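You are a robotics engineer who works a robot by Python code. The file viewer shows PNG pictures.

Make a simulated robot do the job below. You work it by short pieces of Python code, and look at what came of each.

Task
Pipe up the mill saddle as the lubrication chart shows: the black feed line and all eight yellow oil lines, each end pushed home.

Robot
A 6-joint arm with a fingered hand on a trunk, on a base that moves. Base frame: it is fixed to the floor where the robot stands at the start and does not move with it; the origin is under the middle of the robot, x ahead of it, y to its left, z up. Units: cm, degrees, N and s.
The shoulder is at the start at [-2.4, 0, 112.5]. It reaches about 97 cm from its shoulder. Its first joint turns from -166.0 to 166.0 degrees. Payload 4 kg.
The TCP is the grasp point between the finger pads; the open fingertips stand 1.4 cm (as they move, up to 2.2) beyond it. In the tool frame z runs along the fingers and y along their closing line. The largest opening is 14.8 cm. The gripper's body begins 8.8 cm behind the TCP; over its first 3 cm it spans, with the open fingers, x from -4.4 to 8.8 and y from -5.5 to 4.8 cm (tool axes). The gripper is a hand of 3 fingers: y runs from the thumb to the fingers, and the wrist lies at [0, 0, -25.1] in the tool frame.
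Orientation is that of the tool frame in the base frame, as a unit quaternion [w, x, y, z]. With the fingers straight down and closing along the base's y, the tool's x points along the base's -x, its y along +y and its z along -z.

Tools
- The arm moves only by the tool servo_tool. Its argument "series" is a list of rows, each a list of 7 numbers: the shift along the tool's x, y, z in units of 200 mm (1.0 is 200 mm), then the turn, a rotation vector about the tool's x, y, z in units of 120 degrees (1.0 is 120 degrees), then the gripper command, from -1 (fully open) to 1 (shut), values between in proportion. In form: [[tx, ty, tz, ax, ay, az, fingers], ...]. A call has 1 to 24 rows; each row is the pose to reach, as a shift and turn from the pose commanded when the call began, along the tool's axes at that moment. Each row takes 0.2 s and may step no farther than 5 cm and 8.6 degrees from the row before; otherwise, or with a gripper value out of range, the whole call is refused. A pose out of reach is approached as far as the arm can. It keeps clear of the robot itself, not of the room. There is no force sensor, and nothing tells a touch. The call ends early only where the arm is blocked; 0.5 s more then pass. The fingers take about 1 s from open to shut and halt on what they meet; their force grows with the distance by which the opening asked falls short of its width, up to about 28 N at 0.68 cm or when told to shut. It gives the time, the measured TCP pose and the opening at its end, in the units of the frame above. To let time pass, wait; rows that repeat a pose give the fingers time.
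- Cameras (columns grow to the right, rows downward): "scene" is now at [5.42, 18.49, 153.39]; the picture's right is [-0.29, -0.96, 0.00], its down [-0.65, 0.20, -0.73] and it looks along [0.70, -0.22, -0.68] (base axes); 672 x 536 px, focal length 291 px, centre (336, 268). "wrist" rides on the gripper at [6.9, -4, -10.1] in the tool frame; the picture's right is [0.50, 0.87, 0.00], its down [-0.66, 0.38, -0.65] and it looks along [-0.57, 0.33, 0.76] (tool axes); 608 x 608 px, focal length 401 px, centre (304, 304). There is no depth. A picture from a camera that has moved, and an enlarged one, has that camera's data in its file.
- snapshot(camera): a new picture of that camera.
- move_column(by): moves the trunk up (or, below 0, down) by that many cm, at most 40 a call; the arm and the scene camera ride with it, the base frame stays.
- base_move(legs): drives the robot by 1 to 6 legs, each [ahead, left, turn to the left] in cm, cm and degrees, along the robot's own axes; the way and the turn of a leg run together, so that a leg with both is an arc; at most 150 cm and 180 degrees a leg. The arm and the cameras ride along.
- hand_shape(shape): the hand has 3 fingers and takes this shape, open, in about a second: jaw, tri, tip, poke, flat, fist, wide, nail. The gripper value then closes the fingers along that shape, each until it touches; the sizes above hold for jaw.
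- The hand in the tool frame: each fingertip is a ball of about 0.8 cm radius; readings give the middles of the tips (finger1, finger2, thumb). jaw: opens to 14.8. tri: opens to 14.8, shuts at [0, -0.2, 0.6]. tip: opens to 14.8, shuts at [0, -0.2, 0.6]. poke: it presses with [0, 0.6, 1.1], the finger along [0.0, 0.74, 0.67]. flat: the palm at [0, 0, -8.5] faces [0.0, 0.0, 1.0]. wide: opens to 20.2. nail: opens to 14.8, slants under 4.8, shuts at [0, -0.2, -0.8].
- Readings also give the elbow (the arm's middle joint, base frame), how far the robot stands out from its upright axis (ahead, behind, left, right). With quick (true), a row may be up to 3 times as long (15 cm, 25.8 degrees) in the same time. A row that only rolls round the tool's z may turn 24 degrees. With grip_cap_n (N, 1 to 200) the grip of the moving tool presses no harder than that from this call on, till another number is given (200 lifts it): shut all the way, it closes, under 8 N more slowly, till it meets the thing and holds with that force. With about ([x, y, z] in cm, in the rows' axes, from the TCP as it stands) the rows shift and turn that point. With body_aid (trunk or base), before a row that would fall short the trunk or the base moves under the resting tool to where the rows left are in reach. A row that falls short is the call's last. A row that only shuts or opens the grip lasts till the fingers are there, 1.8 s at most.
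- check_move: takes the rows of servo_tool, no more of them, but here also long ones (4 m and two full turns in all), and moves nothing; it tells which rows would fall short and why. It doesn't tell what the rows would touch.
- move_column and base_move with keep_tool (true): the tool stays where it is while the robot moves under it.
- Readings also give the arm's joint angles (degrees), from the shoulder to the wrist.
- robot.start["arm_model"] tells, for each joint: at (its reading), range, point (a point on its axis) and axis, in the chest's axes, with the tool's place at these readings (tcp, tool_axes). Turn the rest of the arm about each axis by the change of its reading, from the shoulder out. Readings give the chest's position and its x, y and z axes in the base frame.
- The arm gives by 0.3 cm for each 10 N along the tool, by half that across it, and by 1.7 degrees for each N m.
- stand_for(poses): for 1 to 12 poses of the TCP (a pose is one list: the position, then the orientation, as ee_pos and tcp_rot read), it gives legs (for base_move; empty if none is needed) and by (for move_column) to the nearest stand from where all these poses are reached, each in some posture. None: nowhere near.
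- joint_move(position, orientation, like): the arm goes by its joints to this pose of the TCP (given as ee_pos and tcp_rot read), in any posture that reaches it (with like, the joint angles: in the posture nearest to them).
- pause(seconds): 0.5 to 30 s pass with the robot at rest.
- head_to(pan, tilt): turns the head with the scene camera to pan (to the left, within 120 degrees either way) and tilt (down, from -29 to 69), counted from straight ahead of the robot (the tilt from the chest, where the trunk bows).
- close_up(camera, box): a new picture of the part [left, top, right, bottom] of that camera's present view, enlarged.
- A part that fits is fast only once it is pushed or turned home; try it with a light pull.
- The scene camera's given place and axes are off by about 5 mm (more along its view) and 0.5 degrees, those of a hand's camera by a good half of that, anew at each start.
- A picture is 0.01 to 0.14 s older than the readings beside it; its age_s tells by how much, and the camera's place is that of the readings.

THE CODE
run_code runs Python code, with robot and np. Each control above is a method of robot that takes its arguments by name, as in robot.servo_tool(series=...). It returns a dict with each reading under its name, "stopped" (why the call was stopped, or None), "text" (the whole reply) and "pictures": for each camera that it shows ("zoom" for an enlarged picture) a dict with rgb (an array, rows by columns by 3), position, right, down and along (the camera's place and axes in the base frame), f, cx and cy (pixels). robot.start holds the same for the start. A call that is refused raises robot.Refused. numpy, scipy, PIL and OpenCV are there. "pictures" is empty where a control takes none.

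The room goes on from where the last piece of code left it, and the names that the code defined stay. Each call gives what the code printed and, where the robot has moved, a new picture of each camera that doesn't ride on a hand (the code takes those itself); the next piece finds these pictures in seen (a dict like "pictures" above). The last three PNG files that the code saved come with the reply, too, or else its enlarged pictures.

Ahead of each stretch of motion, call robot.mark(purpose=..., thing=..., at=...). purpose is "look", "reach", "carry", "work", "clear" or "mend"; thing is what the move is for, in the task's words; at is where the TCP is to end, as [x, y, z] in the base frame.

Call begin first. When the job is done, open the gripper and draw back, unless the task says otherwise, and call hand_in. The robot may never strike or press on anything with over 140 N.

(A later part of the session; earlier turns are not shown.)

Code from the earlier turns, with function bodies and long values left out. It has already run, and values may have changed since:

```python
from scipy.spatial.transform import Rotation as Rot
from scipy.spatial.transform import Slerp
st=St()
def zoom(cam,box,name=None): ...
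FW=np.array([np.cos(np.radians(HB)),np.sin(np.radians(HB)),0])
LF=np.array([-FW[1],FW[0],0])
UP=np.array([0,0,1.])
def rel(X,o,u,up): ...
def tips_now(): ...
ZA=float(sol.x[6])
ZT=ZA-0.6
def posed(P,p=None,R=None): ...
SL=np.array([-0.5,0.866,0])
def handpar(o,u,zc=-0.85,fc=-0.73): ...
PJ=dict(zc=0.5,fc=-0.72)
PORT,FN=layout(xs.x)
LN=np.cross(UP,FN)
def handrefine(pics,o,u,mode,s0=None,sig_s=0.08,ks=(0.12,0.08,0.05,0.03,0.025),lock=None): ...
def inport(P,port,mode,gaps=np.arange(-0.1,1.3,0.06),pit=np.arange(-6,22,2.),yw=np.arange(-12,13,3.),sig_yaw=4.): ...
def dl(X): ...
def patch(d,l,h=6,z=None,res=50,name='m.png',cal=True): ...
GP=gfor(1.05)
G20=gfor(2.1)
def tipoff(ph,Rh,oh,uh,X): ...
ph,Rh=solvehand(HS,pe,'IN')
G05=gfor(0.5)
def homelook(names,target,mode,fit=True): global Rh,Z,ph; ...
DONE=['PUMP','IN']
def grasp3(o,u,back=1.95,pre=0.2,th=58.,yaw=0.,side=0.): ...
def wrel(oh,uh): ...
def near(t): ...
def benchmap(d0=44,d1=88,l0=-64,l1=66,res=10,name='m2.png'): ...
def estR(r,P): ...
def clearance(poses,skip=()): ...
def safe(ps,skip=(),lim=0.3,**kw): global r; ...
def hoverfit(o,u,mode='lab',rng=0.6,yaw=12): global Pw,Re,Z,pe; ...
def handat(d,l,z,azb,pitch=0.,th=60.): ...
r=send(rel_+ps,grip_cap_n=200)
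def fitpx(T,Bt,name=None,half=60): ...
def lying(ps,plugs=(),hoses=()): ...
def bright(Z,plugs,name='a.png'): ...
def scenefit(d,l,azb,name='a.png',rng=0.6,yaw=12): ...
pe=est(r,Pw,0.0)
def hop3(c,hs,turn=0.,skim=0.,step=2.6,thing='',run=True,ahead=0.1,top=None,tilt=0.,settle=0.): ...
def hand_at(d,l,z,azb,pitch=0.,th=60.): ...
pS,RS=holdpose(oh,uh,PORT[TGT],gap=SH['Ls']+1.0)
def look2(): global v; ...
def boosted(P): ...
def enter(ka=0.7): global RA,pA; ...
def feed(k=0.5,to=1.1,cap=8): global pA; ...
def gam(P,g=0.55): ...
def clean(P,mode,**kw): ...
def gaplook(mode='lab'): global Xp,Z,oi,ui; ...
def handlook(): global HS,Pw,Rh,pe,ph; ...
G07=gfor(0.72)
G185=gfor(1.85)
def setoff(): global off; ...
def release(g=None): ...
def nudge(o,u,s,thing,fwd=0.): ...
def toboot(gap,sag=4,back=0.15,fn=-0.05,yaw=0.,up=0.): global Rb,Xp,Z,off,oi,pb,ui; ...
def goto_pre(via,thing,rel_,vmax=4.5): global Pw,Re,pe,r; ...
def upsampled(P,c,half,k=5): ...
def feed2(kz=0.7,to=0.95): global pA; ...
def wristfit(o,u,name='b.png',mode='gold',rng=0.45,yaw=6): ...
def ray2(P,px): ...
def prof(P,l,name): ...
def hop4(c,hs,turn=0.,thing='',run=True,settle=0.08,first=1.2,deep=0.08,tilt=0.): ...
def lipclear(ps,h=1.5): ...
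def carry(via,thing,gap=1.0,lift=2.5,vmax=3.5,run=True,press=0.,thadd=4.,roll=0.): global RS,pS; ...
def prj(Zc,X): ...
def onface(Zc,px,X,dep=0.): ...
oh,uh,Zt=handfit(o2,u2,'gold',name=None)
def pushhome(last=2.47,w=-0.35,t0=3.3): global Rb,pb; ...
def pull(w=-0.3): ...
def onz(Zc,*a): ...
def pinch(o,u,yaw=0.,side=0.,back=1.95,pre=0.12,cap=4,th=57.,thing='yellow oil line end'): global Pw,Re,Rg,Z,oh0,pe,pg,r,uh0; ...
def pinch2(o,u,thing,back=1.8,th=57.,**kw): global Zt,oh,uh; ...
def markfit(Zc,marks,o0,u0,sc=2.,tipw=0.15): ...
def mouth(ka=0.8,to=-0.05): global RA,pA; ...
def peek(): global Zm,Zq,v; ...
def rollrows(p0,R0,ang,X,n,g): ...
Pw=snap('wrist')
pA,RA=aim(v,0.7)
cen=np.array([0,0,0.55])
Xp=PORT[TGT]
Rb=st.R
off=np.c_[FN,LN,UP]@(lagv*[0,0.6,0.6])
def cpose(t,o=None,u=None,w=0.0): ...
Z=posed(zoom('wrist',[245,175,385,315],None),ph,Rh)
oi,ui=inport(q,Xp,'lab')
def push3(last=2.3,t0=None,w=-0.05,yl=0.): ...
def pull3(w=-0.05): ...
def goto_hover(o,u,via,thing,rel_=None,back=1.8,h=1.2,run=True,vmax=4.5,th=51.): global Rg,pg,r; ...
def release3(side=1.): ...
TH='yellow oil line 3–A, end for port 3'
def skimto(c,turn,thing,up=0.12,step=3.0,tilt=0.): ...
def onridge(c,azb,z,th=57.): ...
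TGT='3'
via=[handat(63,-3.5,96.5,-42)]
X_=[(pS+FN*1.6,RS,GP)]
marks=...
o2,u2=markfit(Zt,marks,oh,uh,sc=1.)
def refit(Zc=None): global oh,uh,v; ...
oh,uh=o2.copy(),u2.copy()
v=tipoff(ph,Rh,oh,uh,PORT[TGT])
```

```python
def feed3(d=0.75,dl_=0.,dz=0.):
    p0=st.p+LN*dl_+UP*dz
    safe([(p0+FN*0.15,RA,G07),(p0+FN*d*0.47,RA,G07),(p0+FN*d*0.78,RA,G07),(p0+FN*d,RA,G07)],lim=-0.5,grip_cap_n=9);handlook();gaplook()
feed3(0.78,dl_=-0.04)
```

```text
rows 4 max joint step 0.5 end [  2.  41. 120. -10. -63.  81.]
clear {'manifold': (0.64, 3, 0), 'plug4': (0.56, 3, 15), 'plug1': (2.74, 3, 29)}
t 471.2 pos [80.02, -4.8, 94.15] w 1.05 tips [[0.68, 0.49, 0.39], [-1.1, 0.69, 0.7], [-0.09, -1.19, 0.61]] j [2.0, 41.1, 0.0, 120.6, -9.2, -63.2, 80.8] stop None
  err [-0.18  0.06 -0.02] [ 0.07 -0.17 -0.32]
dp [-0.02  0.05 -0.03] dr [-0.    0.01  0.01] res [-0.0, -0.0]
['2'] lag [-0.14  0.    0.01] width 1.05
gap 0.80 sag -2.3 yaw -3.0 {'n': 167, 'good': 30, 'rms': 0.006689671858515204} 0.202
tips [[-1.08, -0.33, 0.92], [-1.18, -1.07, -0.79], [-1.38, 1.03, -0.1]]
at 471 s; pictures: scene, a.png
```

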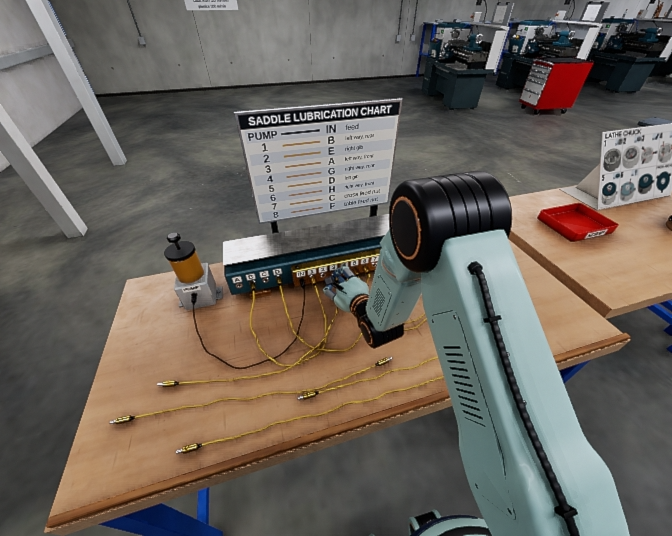

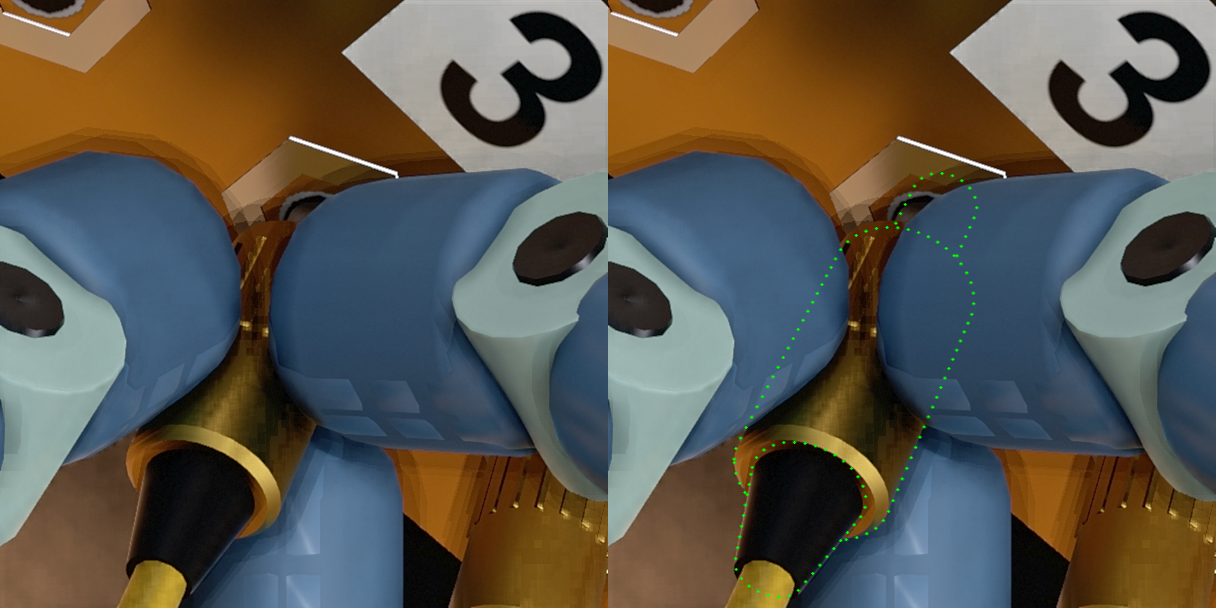

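```python
def toboot3(gap,th=80.,back=0.1,w=-0.08,yl=0.):
    global Xp,Rb,off,Z,oi,ui
    Xp=PORT[TGT];R0=st.R;z=R0.apply([0,0,1.]);ang=np.degrees(np.arccos(z@FN));ax=np.cross(z,FN);ax/=np.linalg.norm(ax)
    Rb=Rot.from_rotvec(ax*max(0,min(15,ang-(90-th))),degrees=True)*R0
    lagv=(ph-st.p)@np.c_[FN,LN,UP];off=np.c_[FN,LN,UP]@(np.clip(lagv,-0.12,0.12)*[0,0.6,0.6])
    p1=cpose(gap+3.35,w=w)+LN*yl;p0=st.p-FN*back;mid=Slerp([0,1],Rot.concatenate([R0,Rb]))(0.45)
    robot.mark(purpose='reach',thing='boot of the yellow oil line end in port '+TGT,at=p1.tolist())
    safe([(p0,R0,G185),(p0*0.5+p1*0.5,mid,G185),(p1,Rb,G185)],grip_cap_n=200,lim=-0.7)
    handlook();Z=posed(zoom('wrist',[245,175,385,315],None),ph,Rh);q=gam(Z);q['keepfm']=True;oi,ui=inport(q,Xp,'lab');bright(Z,[(oi,ui)])
    lagv=(ph-st.p)@np.c_[FN,LN,UP];off=np.c_[FN,LN,UP]@(lagv*[0,0.6,0.6])
    print(rel(ph+Rh.apply(tips_now()),Xp,FN,UP).round(2).tolist(),rel(ph+Rh.apply(cen),Xp,FN,UP).round(2))
toboot3(0.72,yl=0.08)
```

```text
rows 3 max joint step 7.8 end [  0.  45. 124.  -4. -78.  78.]
clear {'manifold': (0.57, 0, 0), 'plug1': (2.49, 0, 29), 'plug4': (0.66, 0, 15)}
t 472.5 pos [77.99, -4.49, 93.71] w 1.98 tips [[1.54, 0.97, 0.59], [-1.49, 0.97, 0.56], [-0.05, -1.81, 0.6]] j [0.3, 45.3, 0.0, 123.9, -3.8, -77.4, 78.1] stop None
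  err [ 0.04 -0.02 -0.11] [-0.26  0.14 -0.06]
dp [0.02 0.03 0.03] dr [ 0.01 -0.01  0.  ] res [0.0, -0.0]
['2'] lag [ 0.13 -0.08 -0.06] width 1.98
gap 0.66 sag -0.7 yaw -2.6 {'n': 155, 'good': 88, 'rms': 0.006814010252260902} 0.498
[[-3.56, -0.56, 1.53], [-3.98, -1.22, -1.37], [-4.05, 1.69, -0.47]] [[-3.94 -0.01 -0.14]]
at 472 s; pictures: scene, a.png
```

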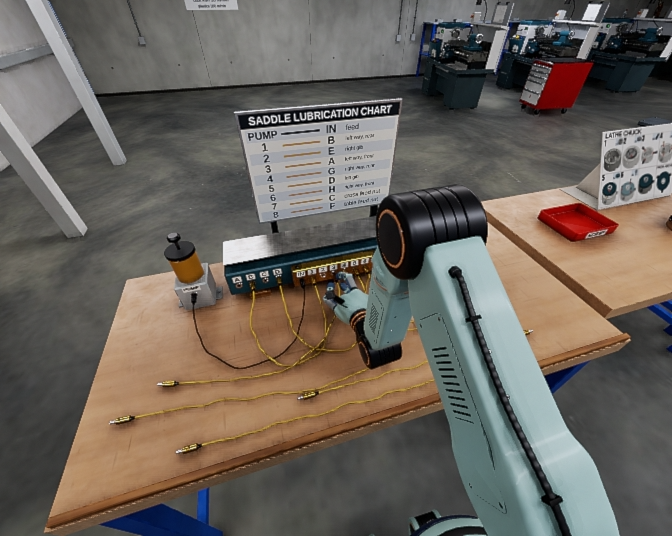

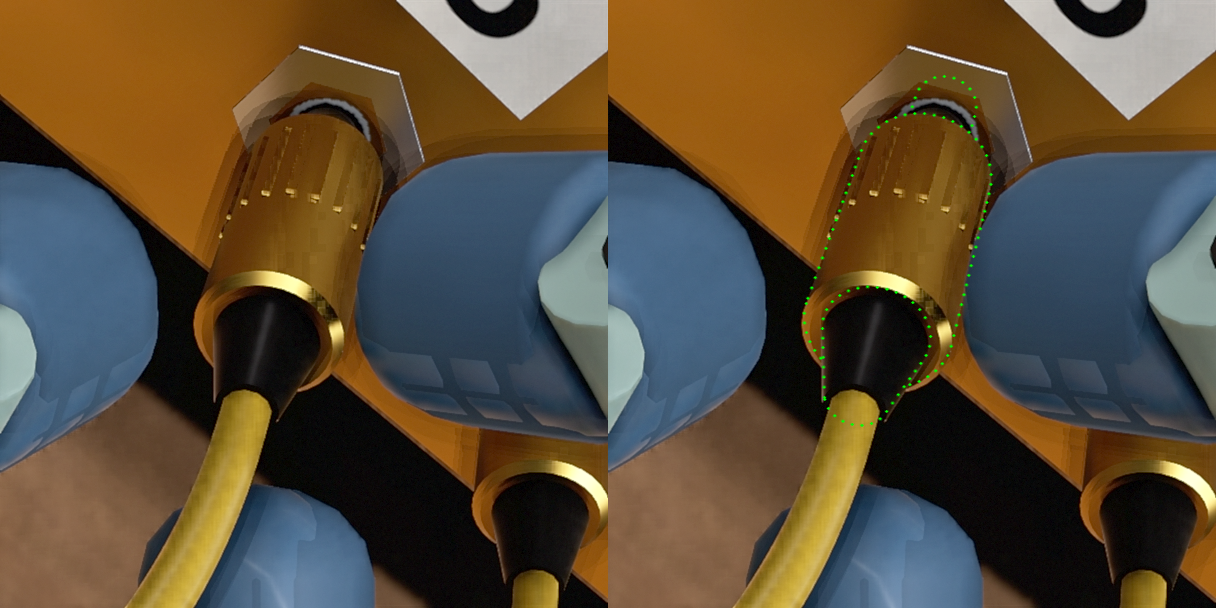

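```python
push3(2.3,w=0.03,yl=0.08)
```

```text
rows 7 max joint step 0.7 end [  0.  45. 121.  -4. -75.  79.]
clear {'plug4': (1.01, 6, 14), 'manifold': (1.3, 6, 0), 'plug1': (2.77, 6, 29)}
t 474.4 pos [78.98, -4.7, 93.84] w 0.79 tips [[0.75, 0.38, 0.42], [-0.86, 0.5, 0.36], [-0.04, -1.09, 0.49]] j [0.2, 45.4, 0.0, 121.9, -3.8, -75.3, 78.2] stop None
  err [-0.72  0.02 -0.13] [-0.19  0.13 -0.15]
dp [ 0.01  0.12 -0.  ] dr [0.   0.   0.02] res [-0.0, -0.0]
['2'] lag [-0.72 -0.03 -0.04] tips [[-3.03, -0.23, 0.95], [-3.18, -0.66, -0.75], [-3.18, 0.96, -0.15]]
at 474 s; pictures: scene, a.png
```

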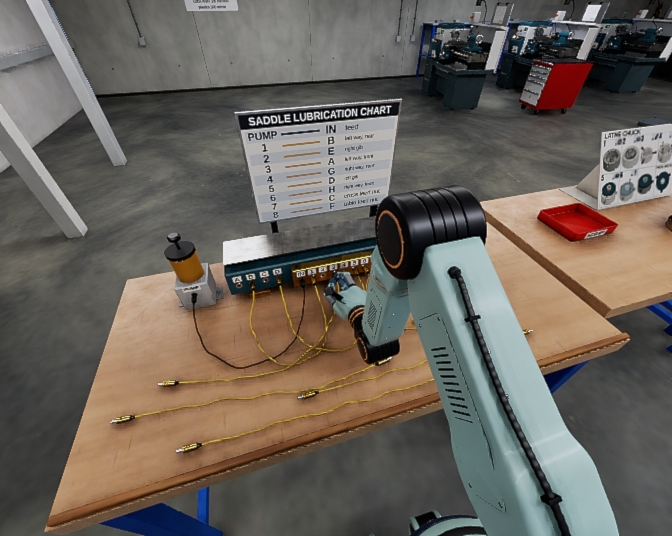

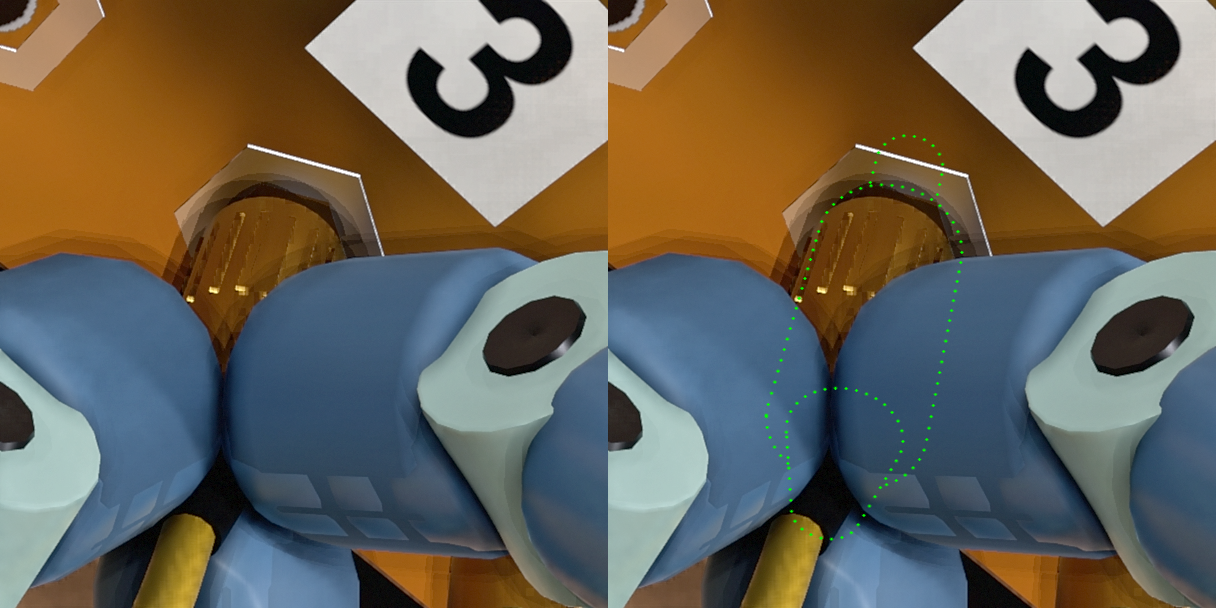

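```python
safe([(cpose(1.95,w=0.03),Rb,G05)],grip_cap_n=6,lim=-0.5);homelook(near(TGT),TGT,'gold');bright(Z,[(Xp,FN)])
```

```text
rows 1 max joint step 1.9 end [  0.  46. 120.  -4. -74.  79.]
clear {'manifold': (0.95, 0, 0), 'plug1': (2.6, 0, 29), 'plug4': (0.92, 0, 15)}
t 474.8 pos [79.22, -4.82, 93.88] w 0.81 tips [[0.75, 0.38, 0.42], [-0.86, 0.5, 0.36], [-0.04, -1.09, 0.49]] j [0.3, 45.4, 0.0, 121.5, -3.9, -74.9, 78.3] stop None
  err [-0.83 -0.06 -0.09] [-0.17  0.31 -0.01]
dp [-0.01  0.14 -0.05] dr [-0.01  0.01  0.03] res [-0.1, -0.0]
['2'] lag [-0.85 -0.04 -0.07] tips [[-2.77, -0.19, 0.92], [-3.0, -0.72, -0.78], [-2.92, 1.0, -0.18]]
at 475 s; pictures: scene, a.png
```

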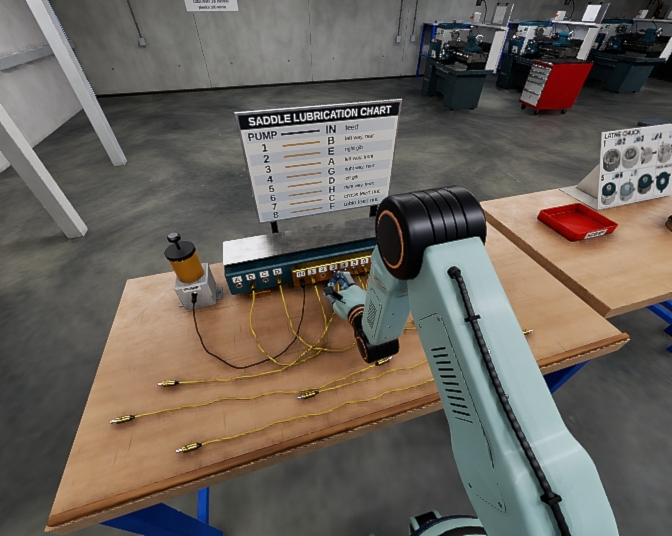

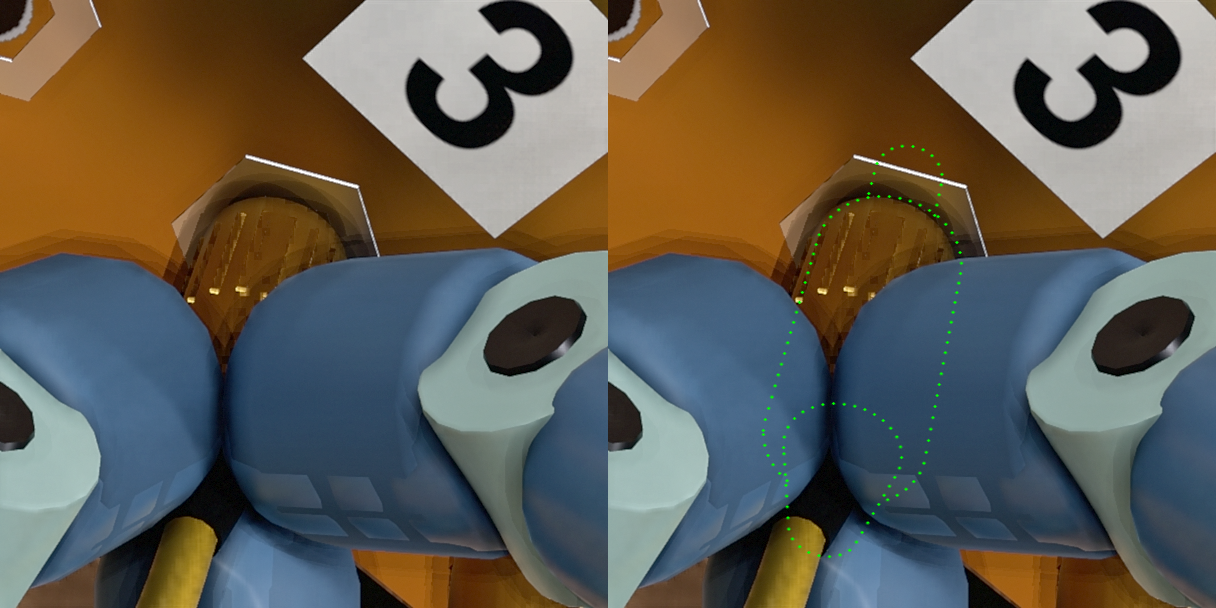

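```python
safe([(cpose(1.7,w=0.03),Rb,G05)],grip_cap_n=6,lim=-0.5);homelook(near(TGT),TGT,'gold');bright(Z,[(Xp,FN)])
```

```text
rows 1 max joint step 2.0 end [  0.  46. 119.  -4. -74.  79.]
clear {'manifold': (0.7, 0, 0), 'plug1': (2.47, 0, 30), 'plug4': (0.86, 0, 15)}
t 475.1 pos [79.26, -4.8, 93.89] w 0.84 tips [[0.75, 0.38, 0.42], [-0.86, 0.5, 0.36], [-0.01, -0.9, 0.5]] j [0.2, 45.5, 0.0, 121.3, -3.8, -74.7, 78.3] stop None
  err [-1.04 -0.01 -0.08] [-0.25  0.32  0.08]
dp [-0.02  0.09 -0.04] dr [-0.01  0.01  0.02] res [-0.0, -0.0]
['2'] lag [-1.05 -0.02 -0.06] tips [[-2.77, -0.15, 0.92], [-2.91, -0.67, -0.78], [-2.91, 0.94, -0.18]]
at 475 s; pictures: scene, a.png
```

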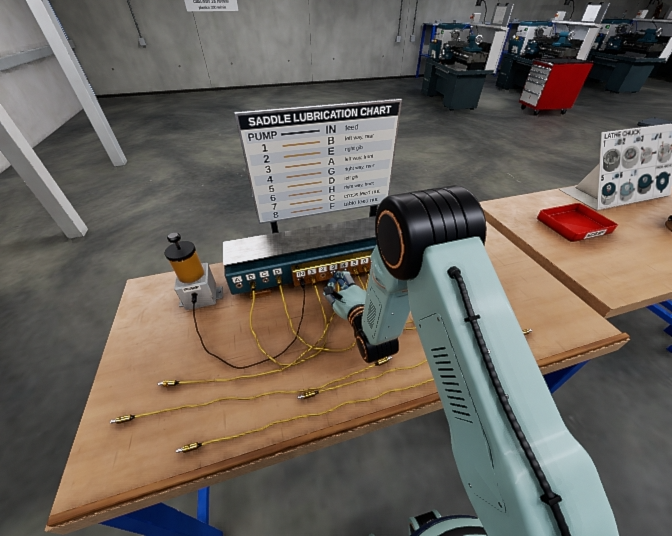

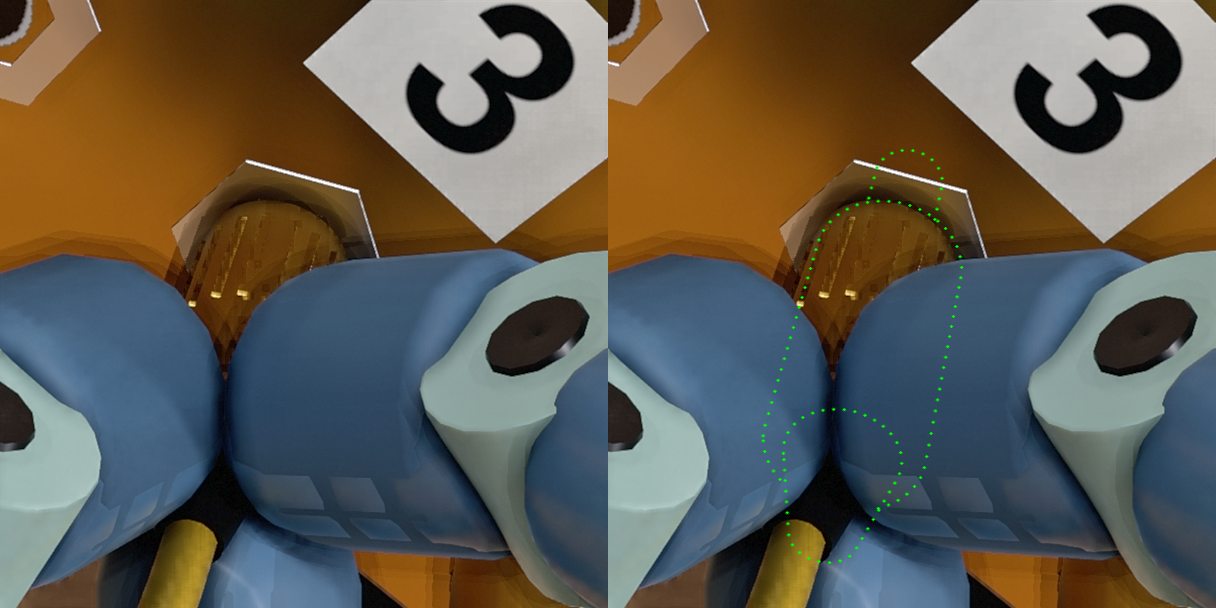

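```python
pull3(w=0.03)
```

```text
rows 3 max joint step 1.0 end [  0.  45. 123.  -4. -77.  78.]
clear {'manifold': (2.1, 0, 0), 'plug4': (1.27, 0, 14)}
t 476.2 pos [78.61, -4.58, 94.07] w 0.37 tips [[0.73, 0.4, 0.37], [-0.77, 0.37, 0.46], [0.03, -0.94, 0.56]] j [0.1, 45.1, 0.0, 123.1, -3.6, -76.6, 78.1] stop None
  err [ 0.34 -0.05  0.1 ] [-0.27 -0.02 -0.05]
dp [0.01 0.02 0.01] dr [ 0. -0.  0.] res [-0.0, -0.0]
['2'] lag [0.39 0.02 0.07] tips [[-3.34, -0.17, 0.95], [-3.5, -0.49, -0.55], [-3.38, 0.94, -0.05]]
at 476 s; pictures: scene, a.png
```

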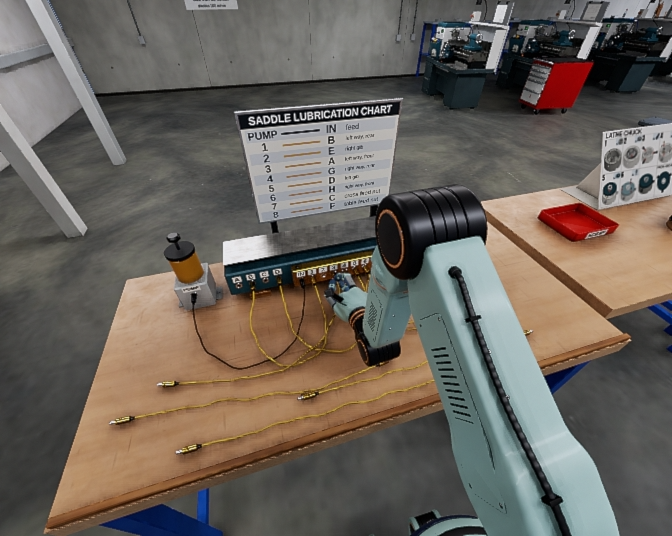

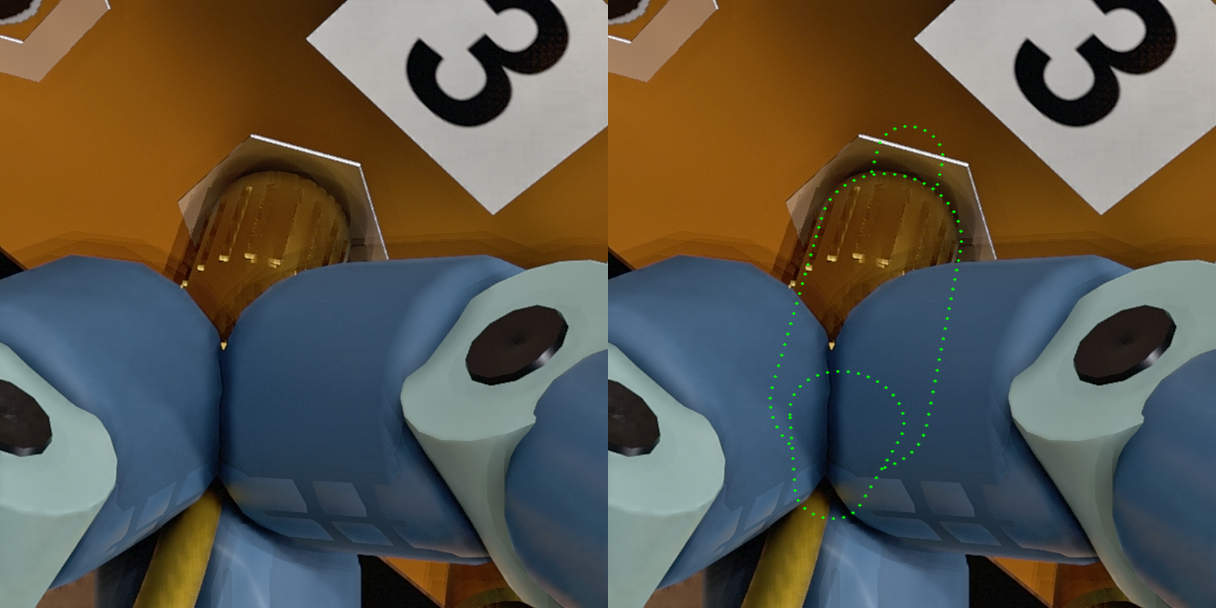

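```python
DONE.append('3')
benchmap(44,88,-20,72,res=13)
```

```text
at 476 s; pictures: m2.png
```

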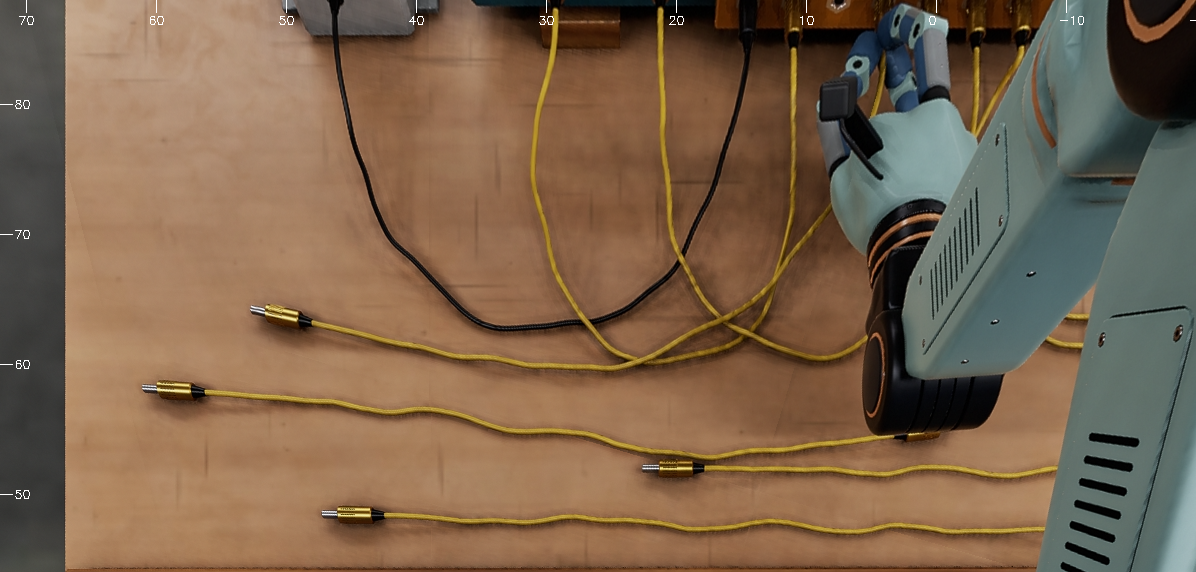

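```python
o,u,Zs=scenefit(63.8,51.2,77,name=None)
oR,uR,Zs=scenefit(48.4,45.8,89,name='b.png')
TH='yellow oil line 3–A, end for port A'
via=[handat(69,21,101,35,th=60),handat(65,41,97,70,th=52)]
goto_hover(o+FW*0.25,u,via,TH,release3(0.3),back=1.7,th=51)
o,u=hoverfit(o+FW*0.25,u);u[2]=0;u/=np.linalg.norm(u);o[2]=ZA
```

```text
good [69, 69, 52, 48, 40, 37, 35, 31, 23] score 0.667
[63.76 51.27 88.65] az bench 77.6
good [103, 99, 73, 50, 35, 35, 34, 34, 16] score 0.723
[48.33 45.81 88.64] az bench 88.8
[[0.0, 45.0, 123.0, -4.0, -77.0, 78.0], [-0.0, 38.0, 130.0, -3.0, -77.0, 78.0], [-1.0, 28.0, 135.0, -11.0, -68.0, 74.0], [-4.0, 20.0, 135.0, -28.0, -50.0, 72.0], [-13.0, 20.0, 128.0, -48.0, -37.0, 79.0], [-23.0, 29.0, 113.0, -76.0, -33.0, 98.0], [-31.0, 40.0, 101.0, -79.0, -32.0, 100.0]] 10.6
rows 19 max joint step 10.6 end [-31.  42. 101. -77. -32.  98.]
clear {'plug3': (2.71, 0, 12)}
t 481.0 pos [69.62, 41.06, 90.63] w 2.01 tips [[1.61, 0.88, 0.56], [-1.61, 0.84, 0.6], [0.01, -1.73, 0.59]] j [-30.8, 42.5, 0.0, 100.3, -76.8, -32.1, 98.0] stop None
  err [ 0.11  0.03 -0.2 ] [-0.18 -0.14 -0.01]
est-cmd [ 0.05  0.01 -0.09]
good [94, 94, 66, 53, 50, 38, 35, 34, 33] score 0.307
[63.88 51.47 88.64] 70.0 moved [[ 0.16  0.16 -0.  ]]
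free z [63.89 51.47 88.63] pitch -1.1 104
at 481 s; pictures: scene, b.png, a.png
```

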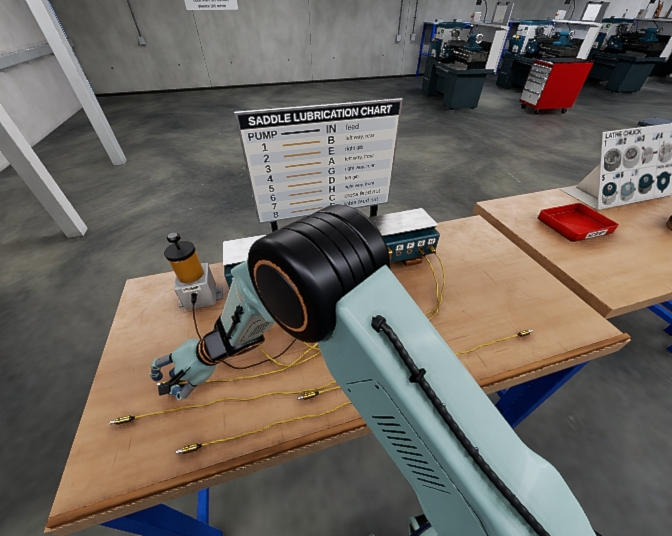

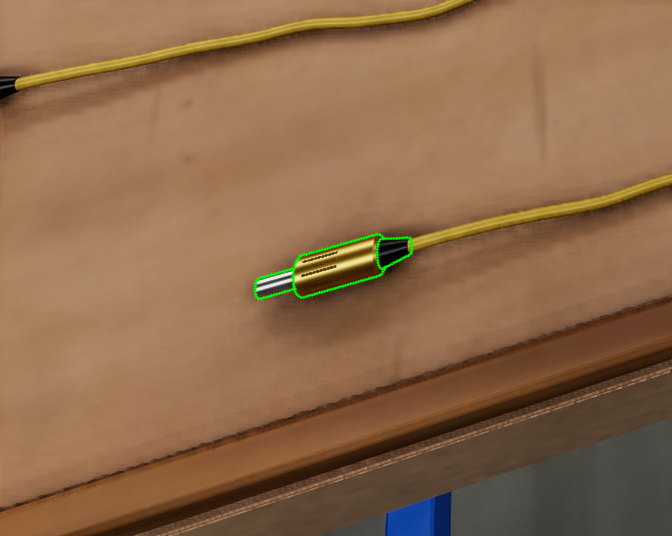

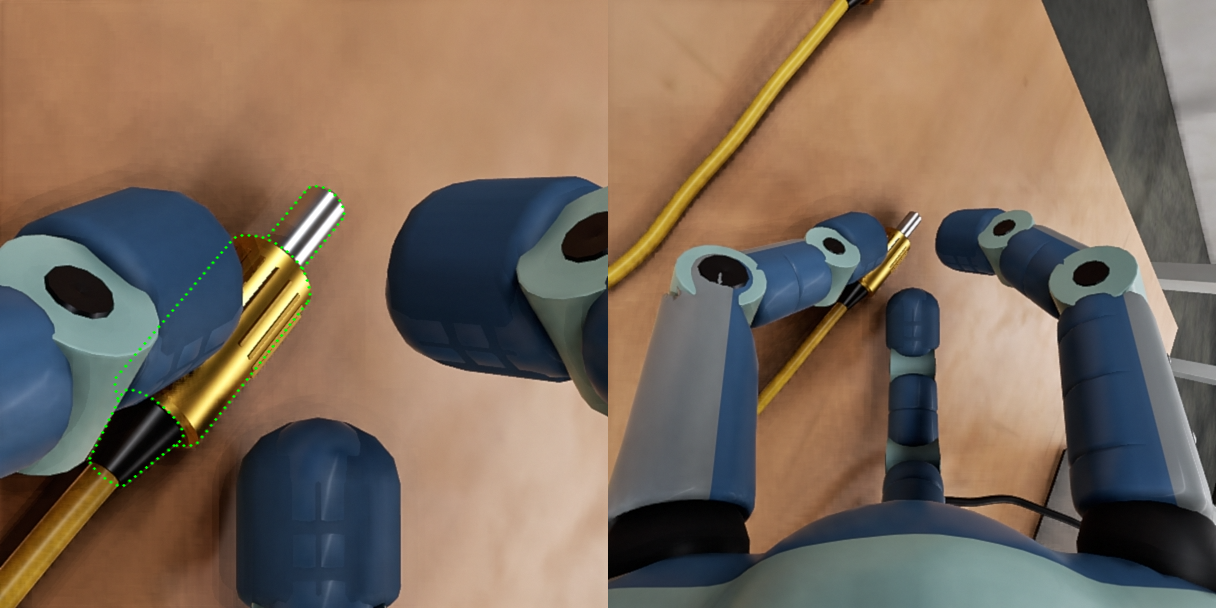

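```python
pinch2(o,u,TH,back=1.7,pre=0.12,th=51)
```

```text
rows 5 max joint step 2.6 end [-31.  43. 101. -74. -32.  95.]
clear {}
t 482.4 pos [69.34, 41.24, 89.64] w 1.6 tips [[0.94, 0.48, 0.35], [-1.25, 0.74, 0.56], [-0.03, -1.26, 0.4]] j [-31.1, 43.5, 0.0, 100.6, -73.8, -32.1, 95.3] stop None
  err [-0.02  0.01 -0.05] [-0.16 -0.03  0.25]
lag [-0.01  0.    0.03] tips [[-0.77, 0.03, 1.58], [-1.67, -1.27, 0.18], [-1.82, 1.13, 0.28]] half 1.2 R1 0.98 swivel 0.07
s0 0.11 th,yaw,back,w,s [52.65 -0.21  1.74  0.21  0.11] {'good': 89, 'spigot': 26, 'of': 104} [89, 88, 85, 79, 63, 51]
tips rel plug [[-0.79, 0.1, 1.62], [-1.65, -1.2, 0.2], [-1.8, 1.2, 0.29]]
width 1.6
at 482 s; pictures: scene, a.png
```

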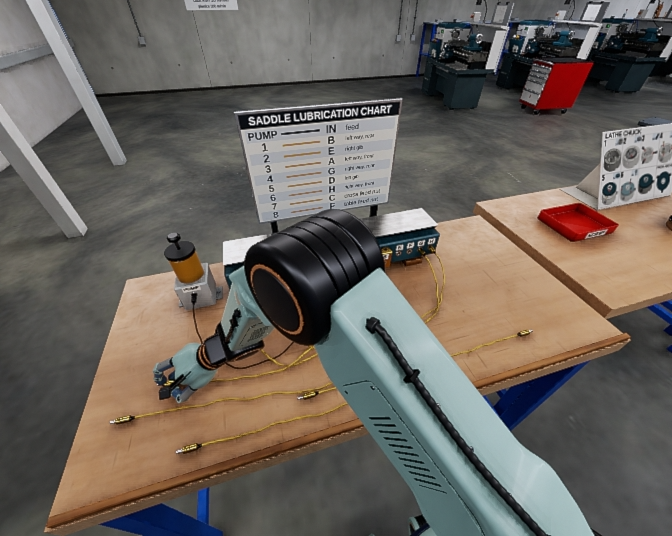

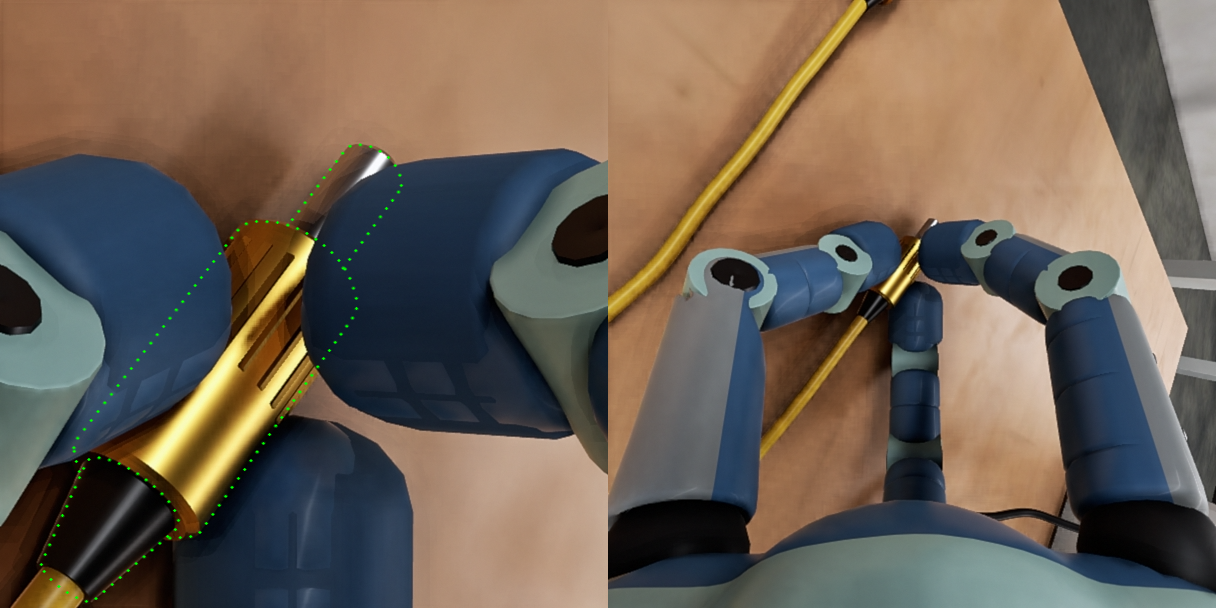

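```python
hop4(oR-uR*1.3+FW*0.08+LF*0.12,1.2,turn=25,thing=TH,tilt=-5,settle=0.06,deep=0.22)
```

```text
[[0.0, 0.7], [0.0, 1.41], [1.2, 2.21], [5.28, 2.6], [9.57, 2.6], [13.87, 2.6], [16.01, 2.6], [16.01, 2.05], [16.01, 1.6], [16.01, 1.13]]
rows 10 max joint step 5.4 end [-28.  39. 119. -86. -50.  79.]
clear {}
t 484.9 pos [53.76, 37.89, 90.07] w 0.95 tips [[1.17, 0.71, 0.63], [-1.14, 0.81, 0.59], [0.0, -1.34, 0.61]] j [-27.8, 38.6, 0.0, 118.7, -85.8, -49.7, 79.0] stop None
  err [ 0.13 -0.08  0.01] [ 0.29  0.09 -0.05]
lag [ 0.14 -0.1   0.05]
s0 0.08 th,yaw,back,w,s [61.11  9.59  1.56  0.45  0.07] {'good': 50, 'spigot': 6, 'of': 68} [50, 48, 42, 22, 21, 19]
tips rel plug [[-0.5, -0.01, 2.17], [-1.23, -1.21, 0.36], [-1.64, 1.16, 0.48]]
width 0.95
at 485 s; pictures: scene, a.png
```

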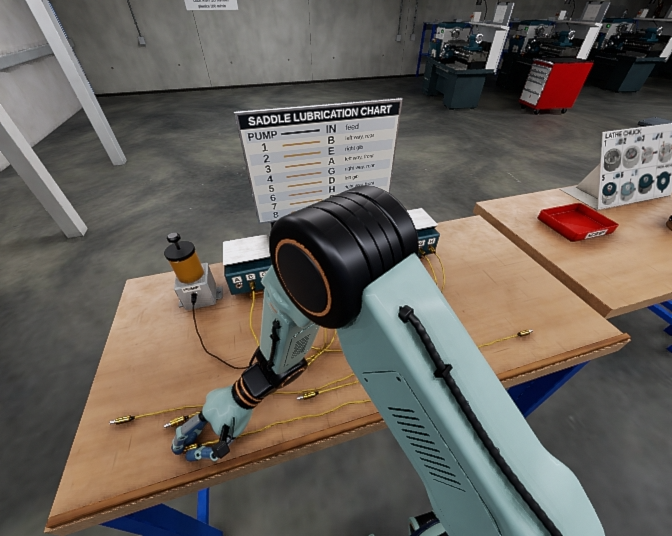

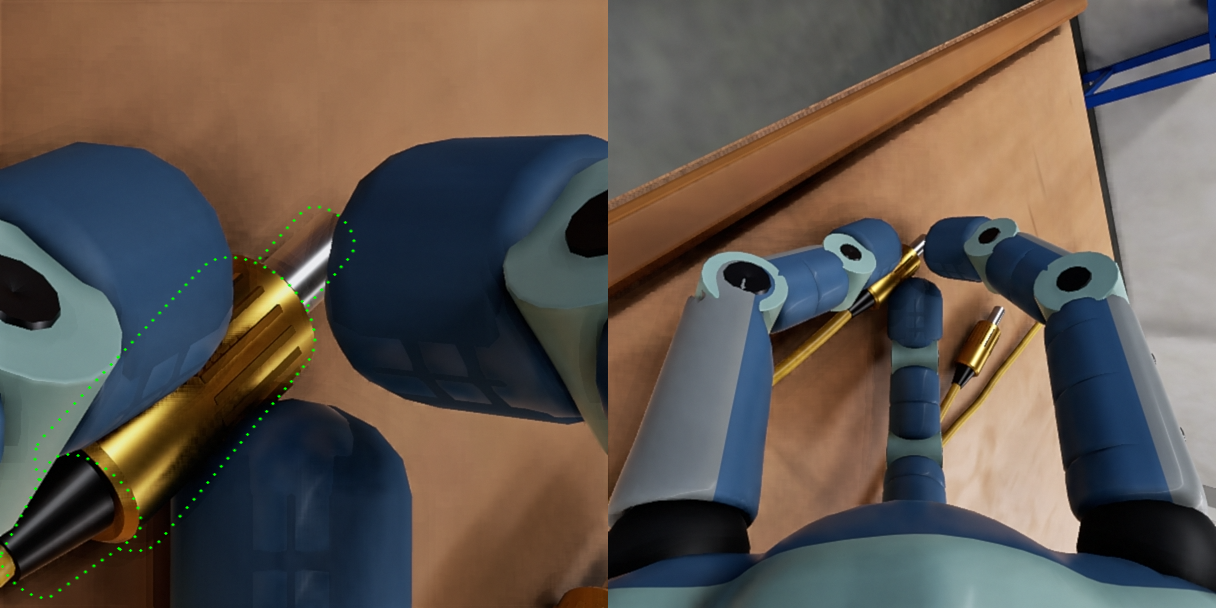

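```python
Re=estR(r,Pw)
o,u,im_=fitpx((1000-608,308),(955-608,385),name='a.png',half=70)
Pq=posed(Pw,pe,Re)
Hh=np.array([onz(Pq,(x-608,y),ZT+0.23) for x,y in [(1038,325),(1010,362),(985,395),(965,420),(945,440)]]);print(rel(Hh,o,u,UP).round(2).tolist(),np.array([dl(h) for h in Hh]).round(1).tolist())
patch(54,44,h=11,res=36,name='b.png')
```

```text
len 4.852214781975411
good [110, 97, 96, 70, 64, 59, 49, 44, 35] score 0.576
[54.37 48.89 88.64] az bench 97.3
[[4.07, -4.18, -0.34], [0.53, -3.38, -0.37], [-2.13, -2.77, -0.39], [-3.95, -2.29, -0.4], [-5.42, -1.69, -0.41]] [[58.0, 53.4, 88.3], [57.7, 49.8, 88.3], [57.4, 47.1, 88.3], [57.1, 45.3, 88.3], [56.7, 43.7, 88.3]]
at 485 s; pictures: a.png, b.png
```

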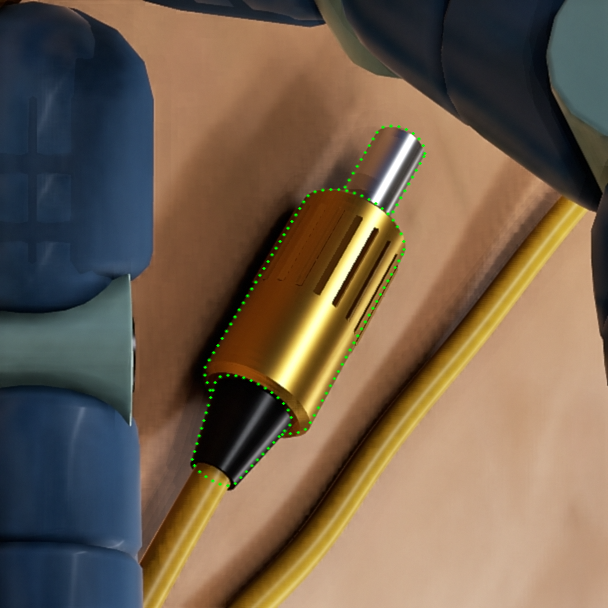

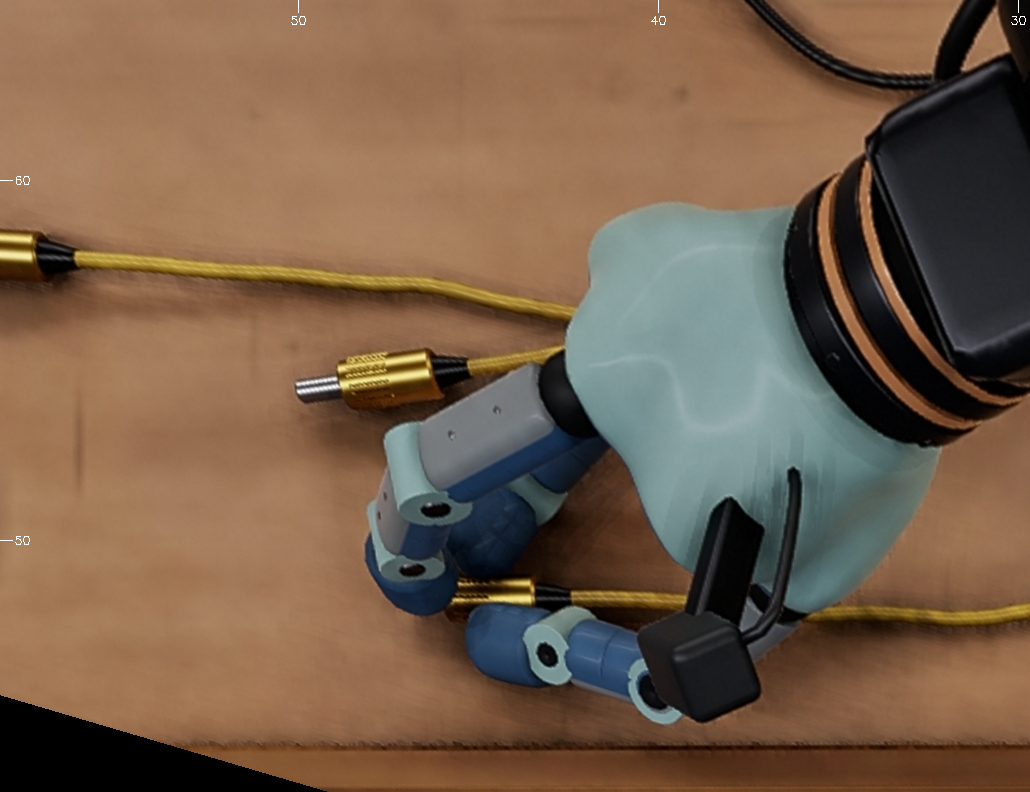

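```python
u[2]=0;u/=np.linalg.norm(u);o[2]=ZA;lf=np.cross(UP,u);d_=np.zeros(3)
pg,Rg=grasp3(o,u,back=1.6,pre=0.12,th=51)
p0=st.p.copy();S=Slerp([0,1],Rot.concatenate([st.R,Rg]))
ps=[(p0+UP*1.3,st.R,G20),(p0*0.45+pg*0.55+UP*2.2,S(0.5),G20),(pg+UP*2.0,S(1),G20),(pg+UP*1.0,Rg,G20),(pg+UP*0.5+lf*0.1,Rg,G20),(pg+UP*0.42+lf*0.9,Rg,G20),(pg+UP*0.3+lf*1.6,Rg,G20)]
lying(ps,[(oR,uR)],[[dl(h)[:2] for h in Hh]])
robot.mark(purpose='mend',thing=TH+' (take it again)',at=ps[-1][0].tolist());safe(ps,grip_cap_n=200)
o,u=hoverfit(o+lf*1.4,u,rng=0.7,yaw=14);u[2]=0;u/=np.linalg.norm(u);o[2]=ZA
```

```text
lying {'plug0': (0.66, 6, 30), 'hose0': (0.16, 4, 14)}
rows 7 max joint step 8.6 end [-30.  39. 111. -89. -42.  90.]
clear {}
t 486.8 pos [58.81, 39.97, 89.98] w 2.15 tips [[1.64, 0.93, 0.6], [-1.66, 0.98, 0.65], [0.03, -1.85, 0.54]] j [-30.2, 39.3, 0.0, 110.4, -89.2, -42.1, 90.8] stop None
  err [0.2  0.06 0.05] [ 0.05 -0.13 -0.03]
est-cmd [0.17 0.01 0.08]
good [115, 98, 81, 79, 77, 73, 42, 41, 41] score 0.509
[53.24 48.67 88.64] 89.9 moved [[-0.07 -0.24 -0.  ]]
free z [53.22 48.62 88.69] pitch -2.2 122
at 487 s; pictures: scene, a.png
```

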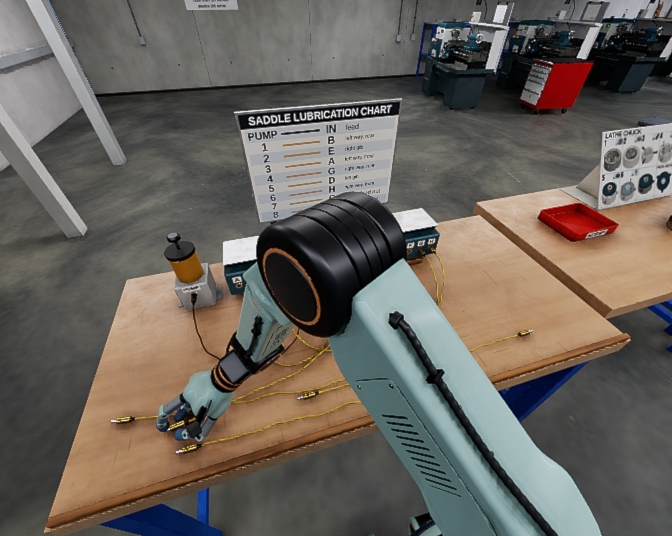

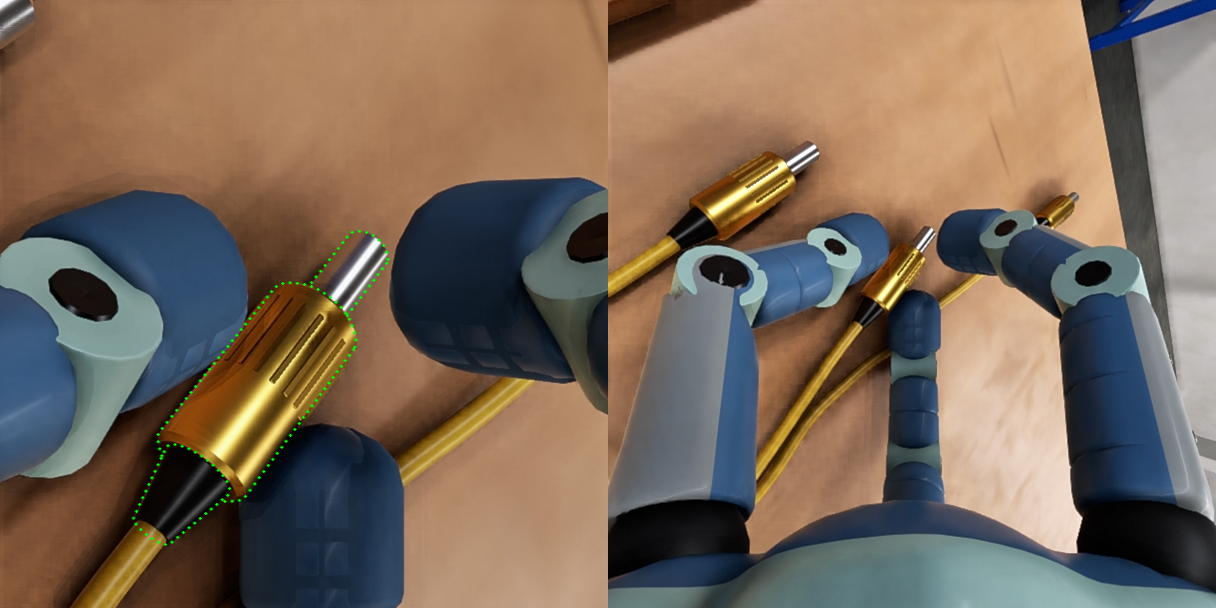

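```python
oP,uP=o.copy(),u.copy();Pq=posed(Pw,pe,Re)
Hh=np.array([onz(Pq,(x-608,y),ZT+0.23) for x,y in [(975,277),(942,300),(888,354),(860,370),(815,412),(775,470)]]);print(rel(Hh,o,u,UP).round(2).tolist())
oR,uR=wristfit(oR,uR,rng=0.6)
pg,Rg=grasp3(oP,uP,back=1.7,pre=0.12,th=50);c_=lying([(pg,Rg,G20),(pg,Rg,1-1.3/7.4)],[(oR,uR)],[[dl(h)[:2] for h in Hh]])
if c_['hose0'][0]>0.1: pinch2(oP,uP,TH,back=1.7,pre=0.12,th=50)
```

```text
[[2.44, -3.72, -0.37], [0.24, -2.9, -0.37], [-3.18, -2.27, -0.37], [-4.39, -1.66, -0.37], [-6.48, -1.21, -0.37], [-8.58, -1.36, -0.37]]
good [115, 115, 57, 54, 45, 43, 31, 26, 20] score 0.376
[48.33 45.98 88.65] 89.5
lying {'plug0': (0.81, 0, 30), 'hose0': (-0.37, 0, 14)}
at 487 s; pictures: b.png
```

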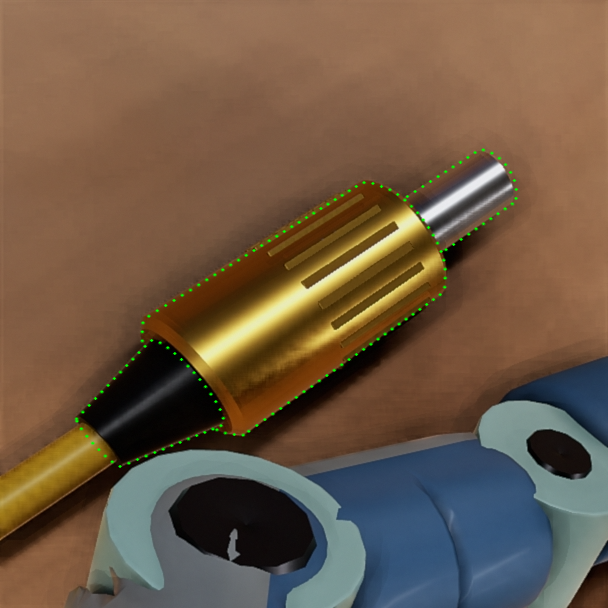

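```python
lf=np.cross(UP,uP);p0=st.p.copy();R0=st.R;gw=lambda w:1-w/7.4
robot.mark(purpose='mend',thing='loose yellow oil line (sweep it aside)',at=(p0-lf*1.2+UP*0.35).tolist())
pg,Rg=grasp3(oP,uP,back=1.7,pre=0.12,th=50);pg=pg-(pe-st.p)*0.7
ps=[(p0-lf*0.55+UP*0.12,R0,gw(3.3)),(p0-lf*1.2+UP*0.3,R0,gw(4.7)),(p0-lf*1.2+UP*1.3,R0,gw(4.7)),(pg+UP*1.1,Rg,G20)]
lying(ps,[(oR,uR),(oP,uP)]);safe(ps,grip_cap_n=200)
o,u=hoverfit(oP,uP,rng=0.6,yaw=10);u[2]=0;u/=np.linalg.norm(u);o[2]=ZA
```

```text
lying {'plug0': (0.83, 0, 29), 'plug1': (0.29, 3, 12)}
rows 4 max joint step 3.0 end [-30.  38. 111. -89. -41.  92.]
clear {}
t 488.1 pos [59.0, 39.91, 90.65] w 2.87 tips [[1.32, 0.85, 0.39], [-1.57, 0.92, 0.41], [-0.04, -2.03, 0.52]] j [-30.5, 37.9, 0.0, 111.0, -89.9, -40.5, 92.8] stop None
  err [ 0.12  0.21 -0.02] [-0.21 -0.1   0.19]
est-cmd [ 0.09  0.06 -0.02]
good [110, 108, 73, 58, 46, 45, 37, 35, 30] score 0.367
[53.55 48.76 88.64] 90.4 moved [[ 0.1  -0.35 -0.  ]]
free z [53.59 48.76 88.59] pitch -1.3 124
at 488 s; pictures: scene, a.png
```

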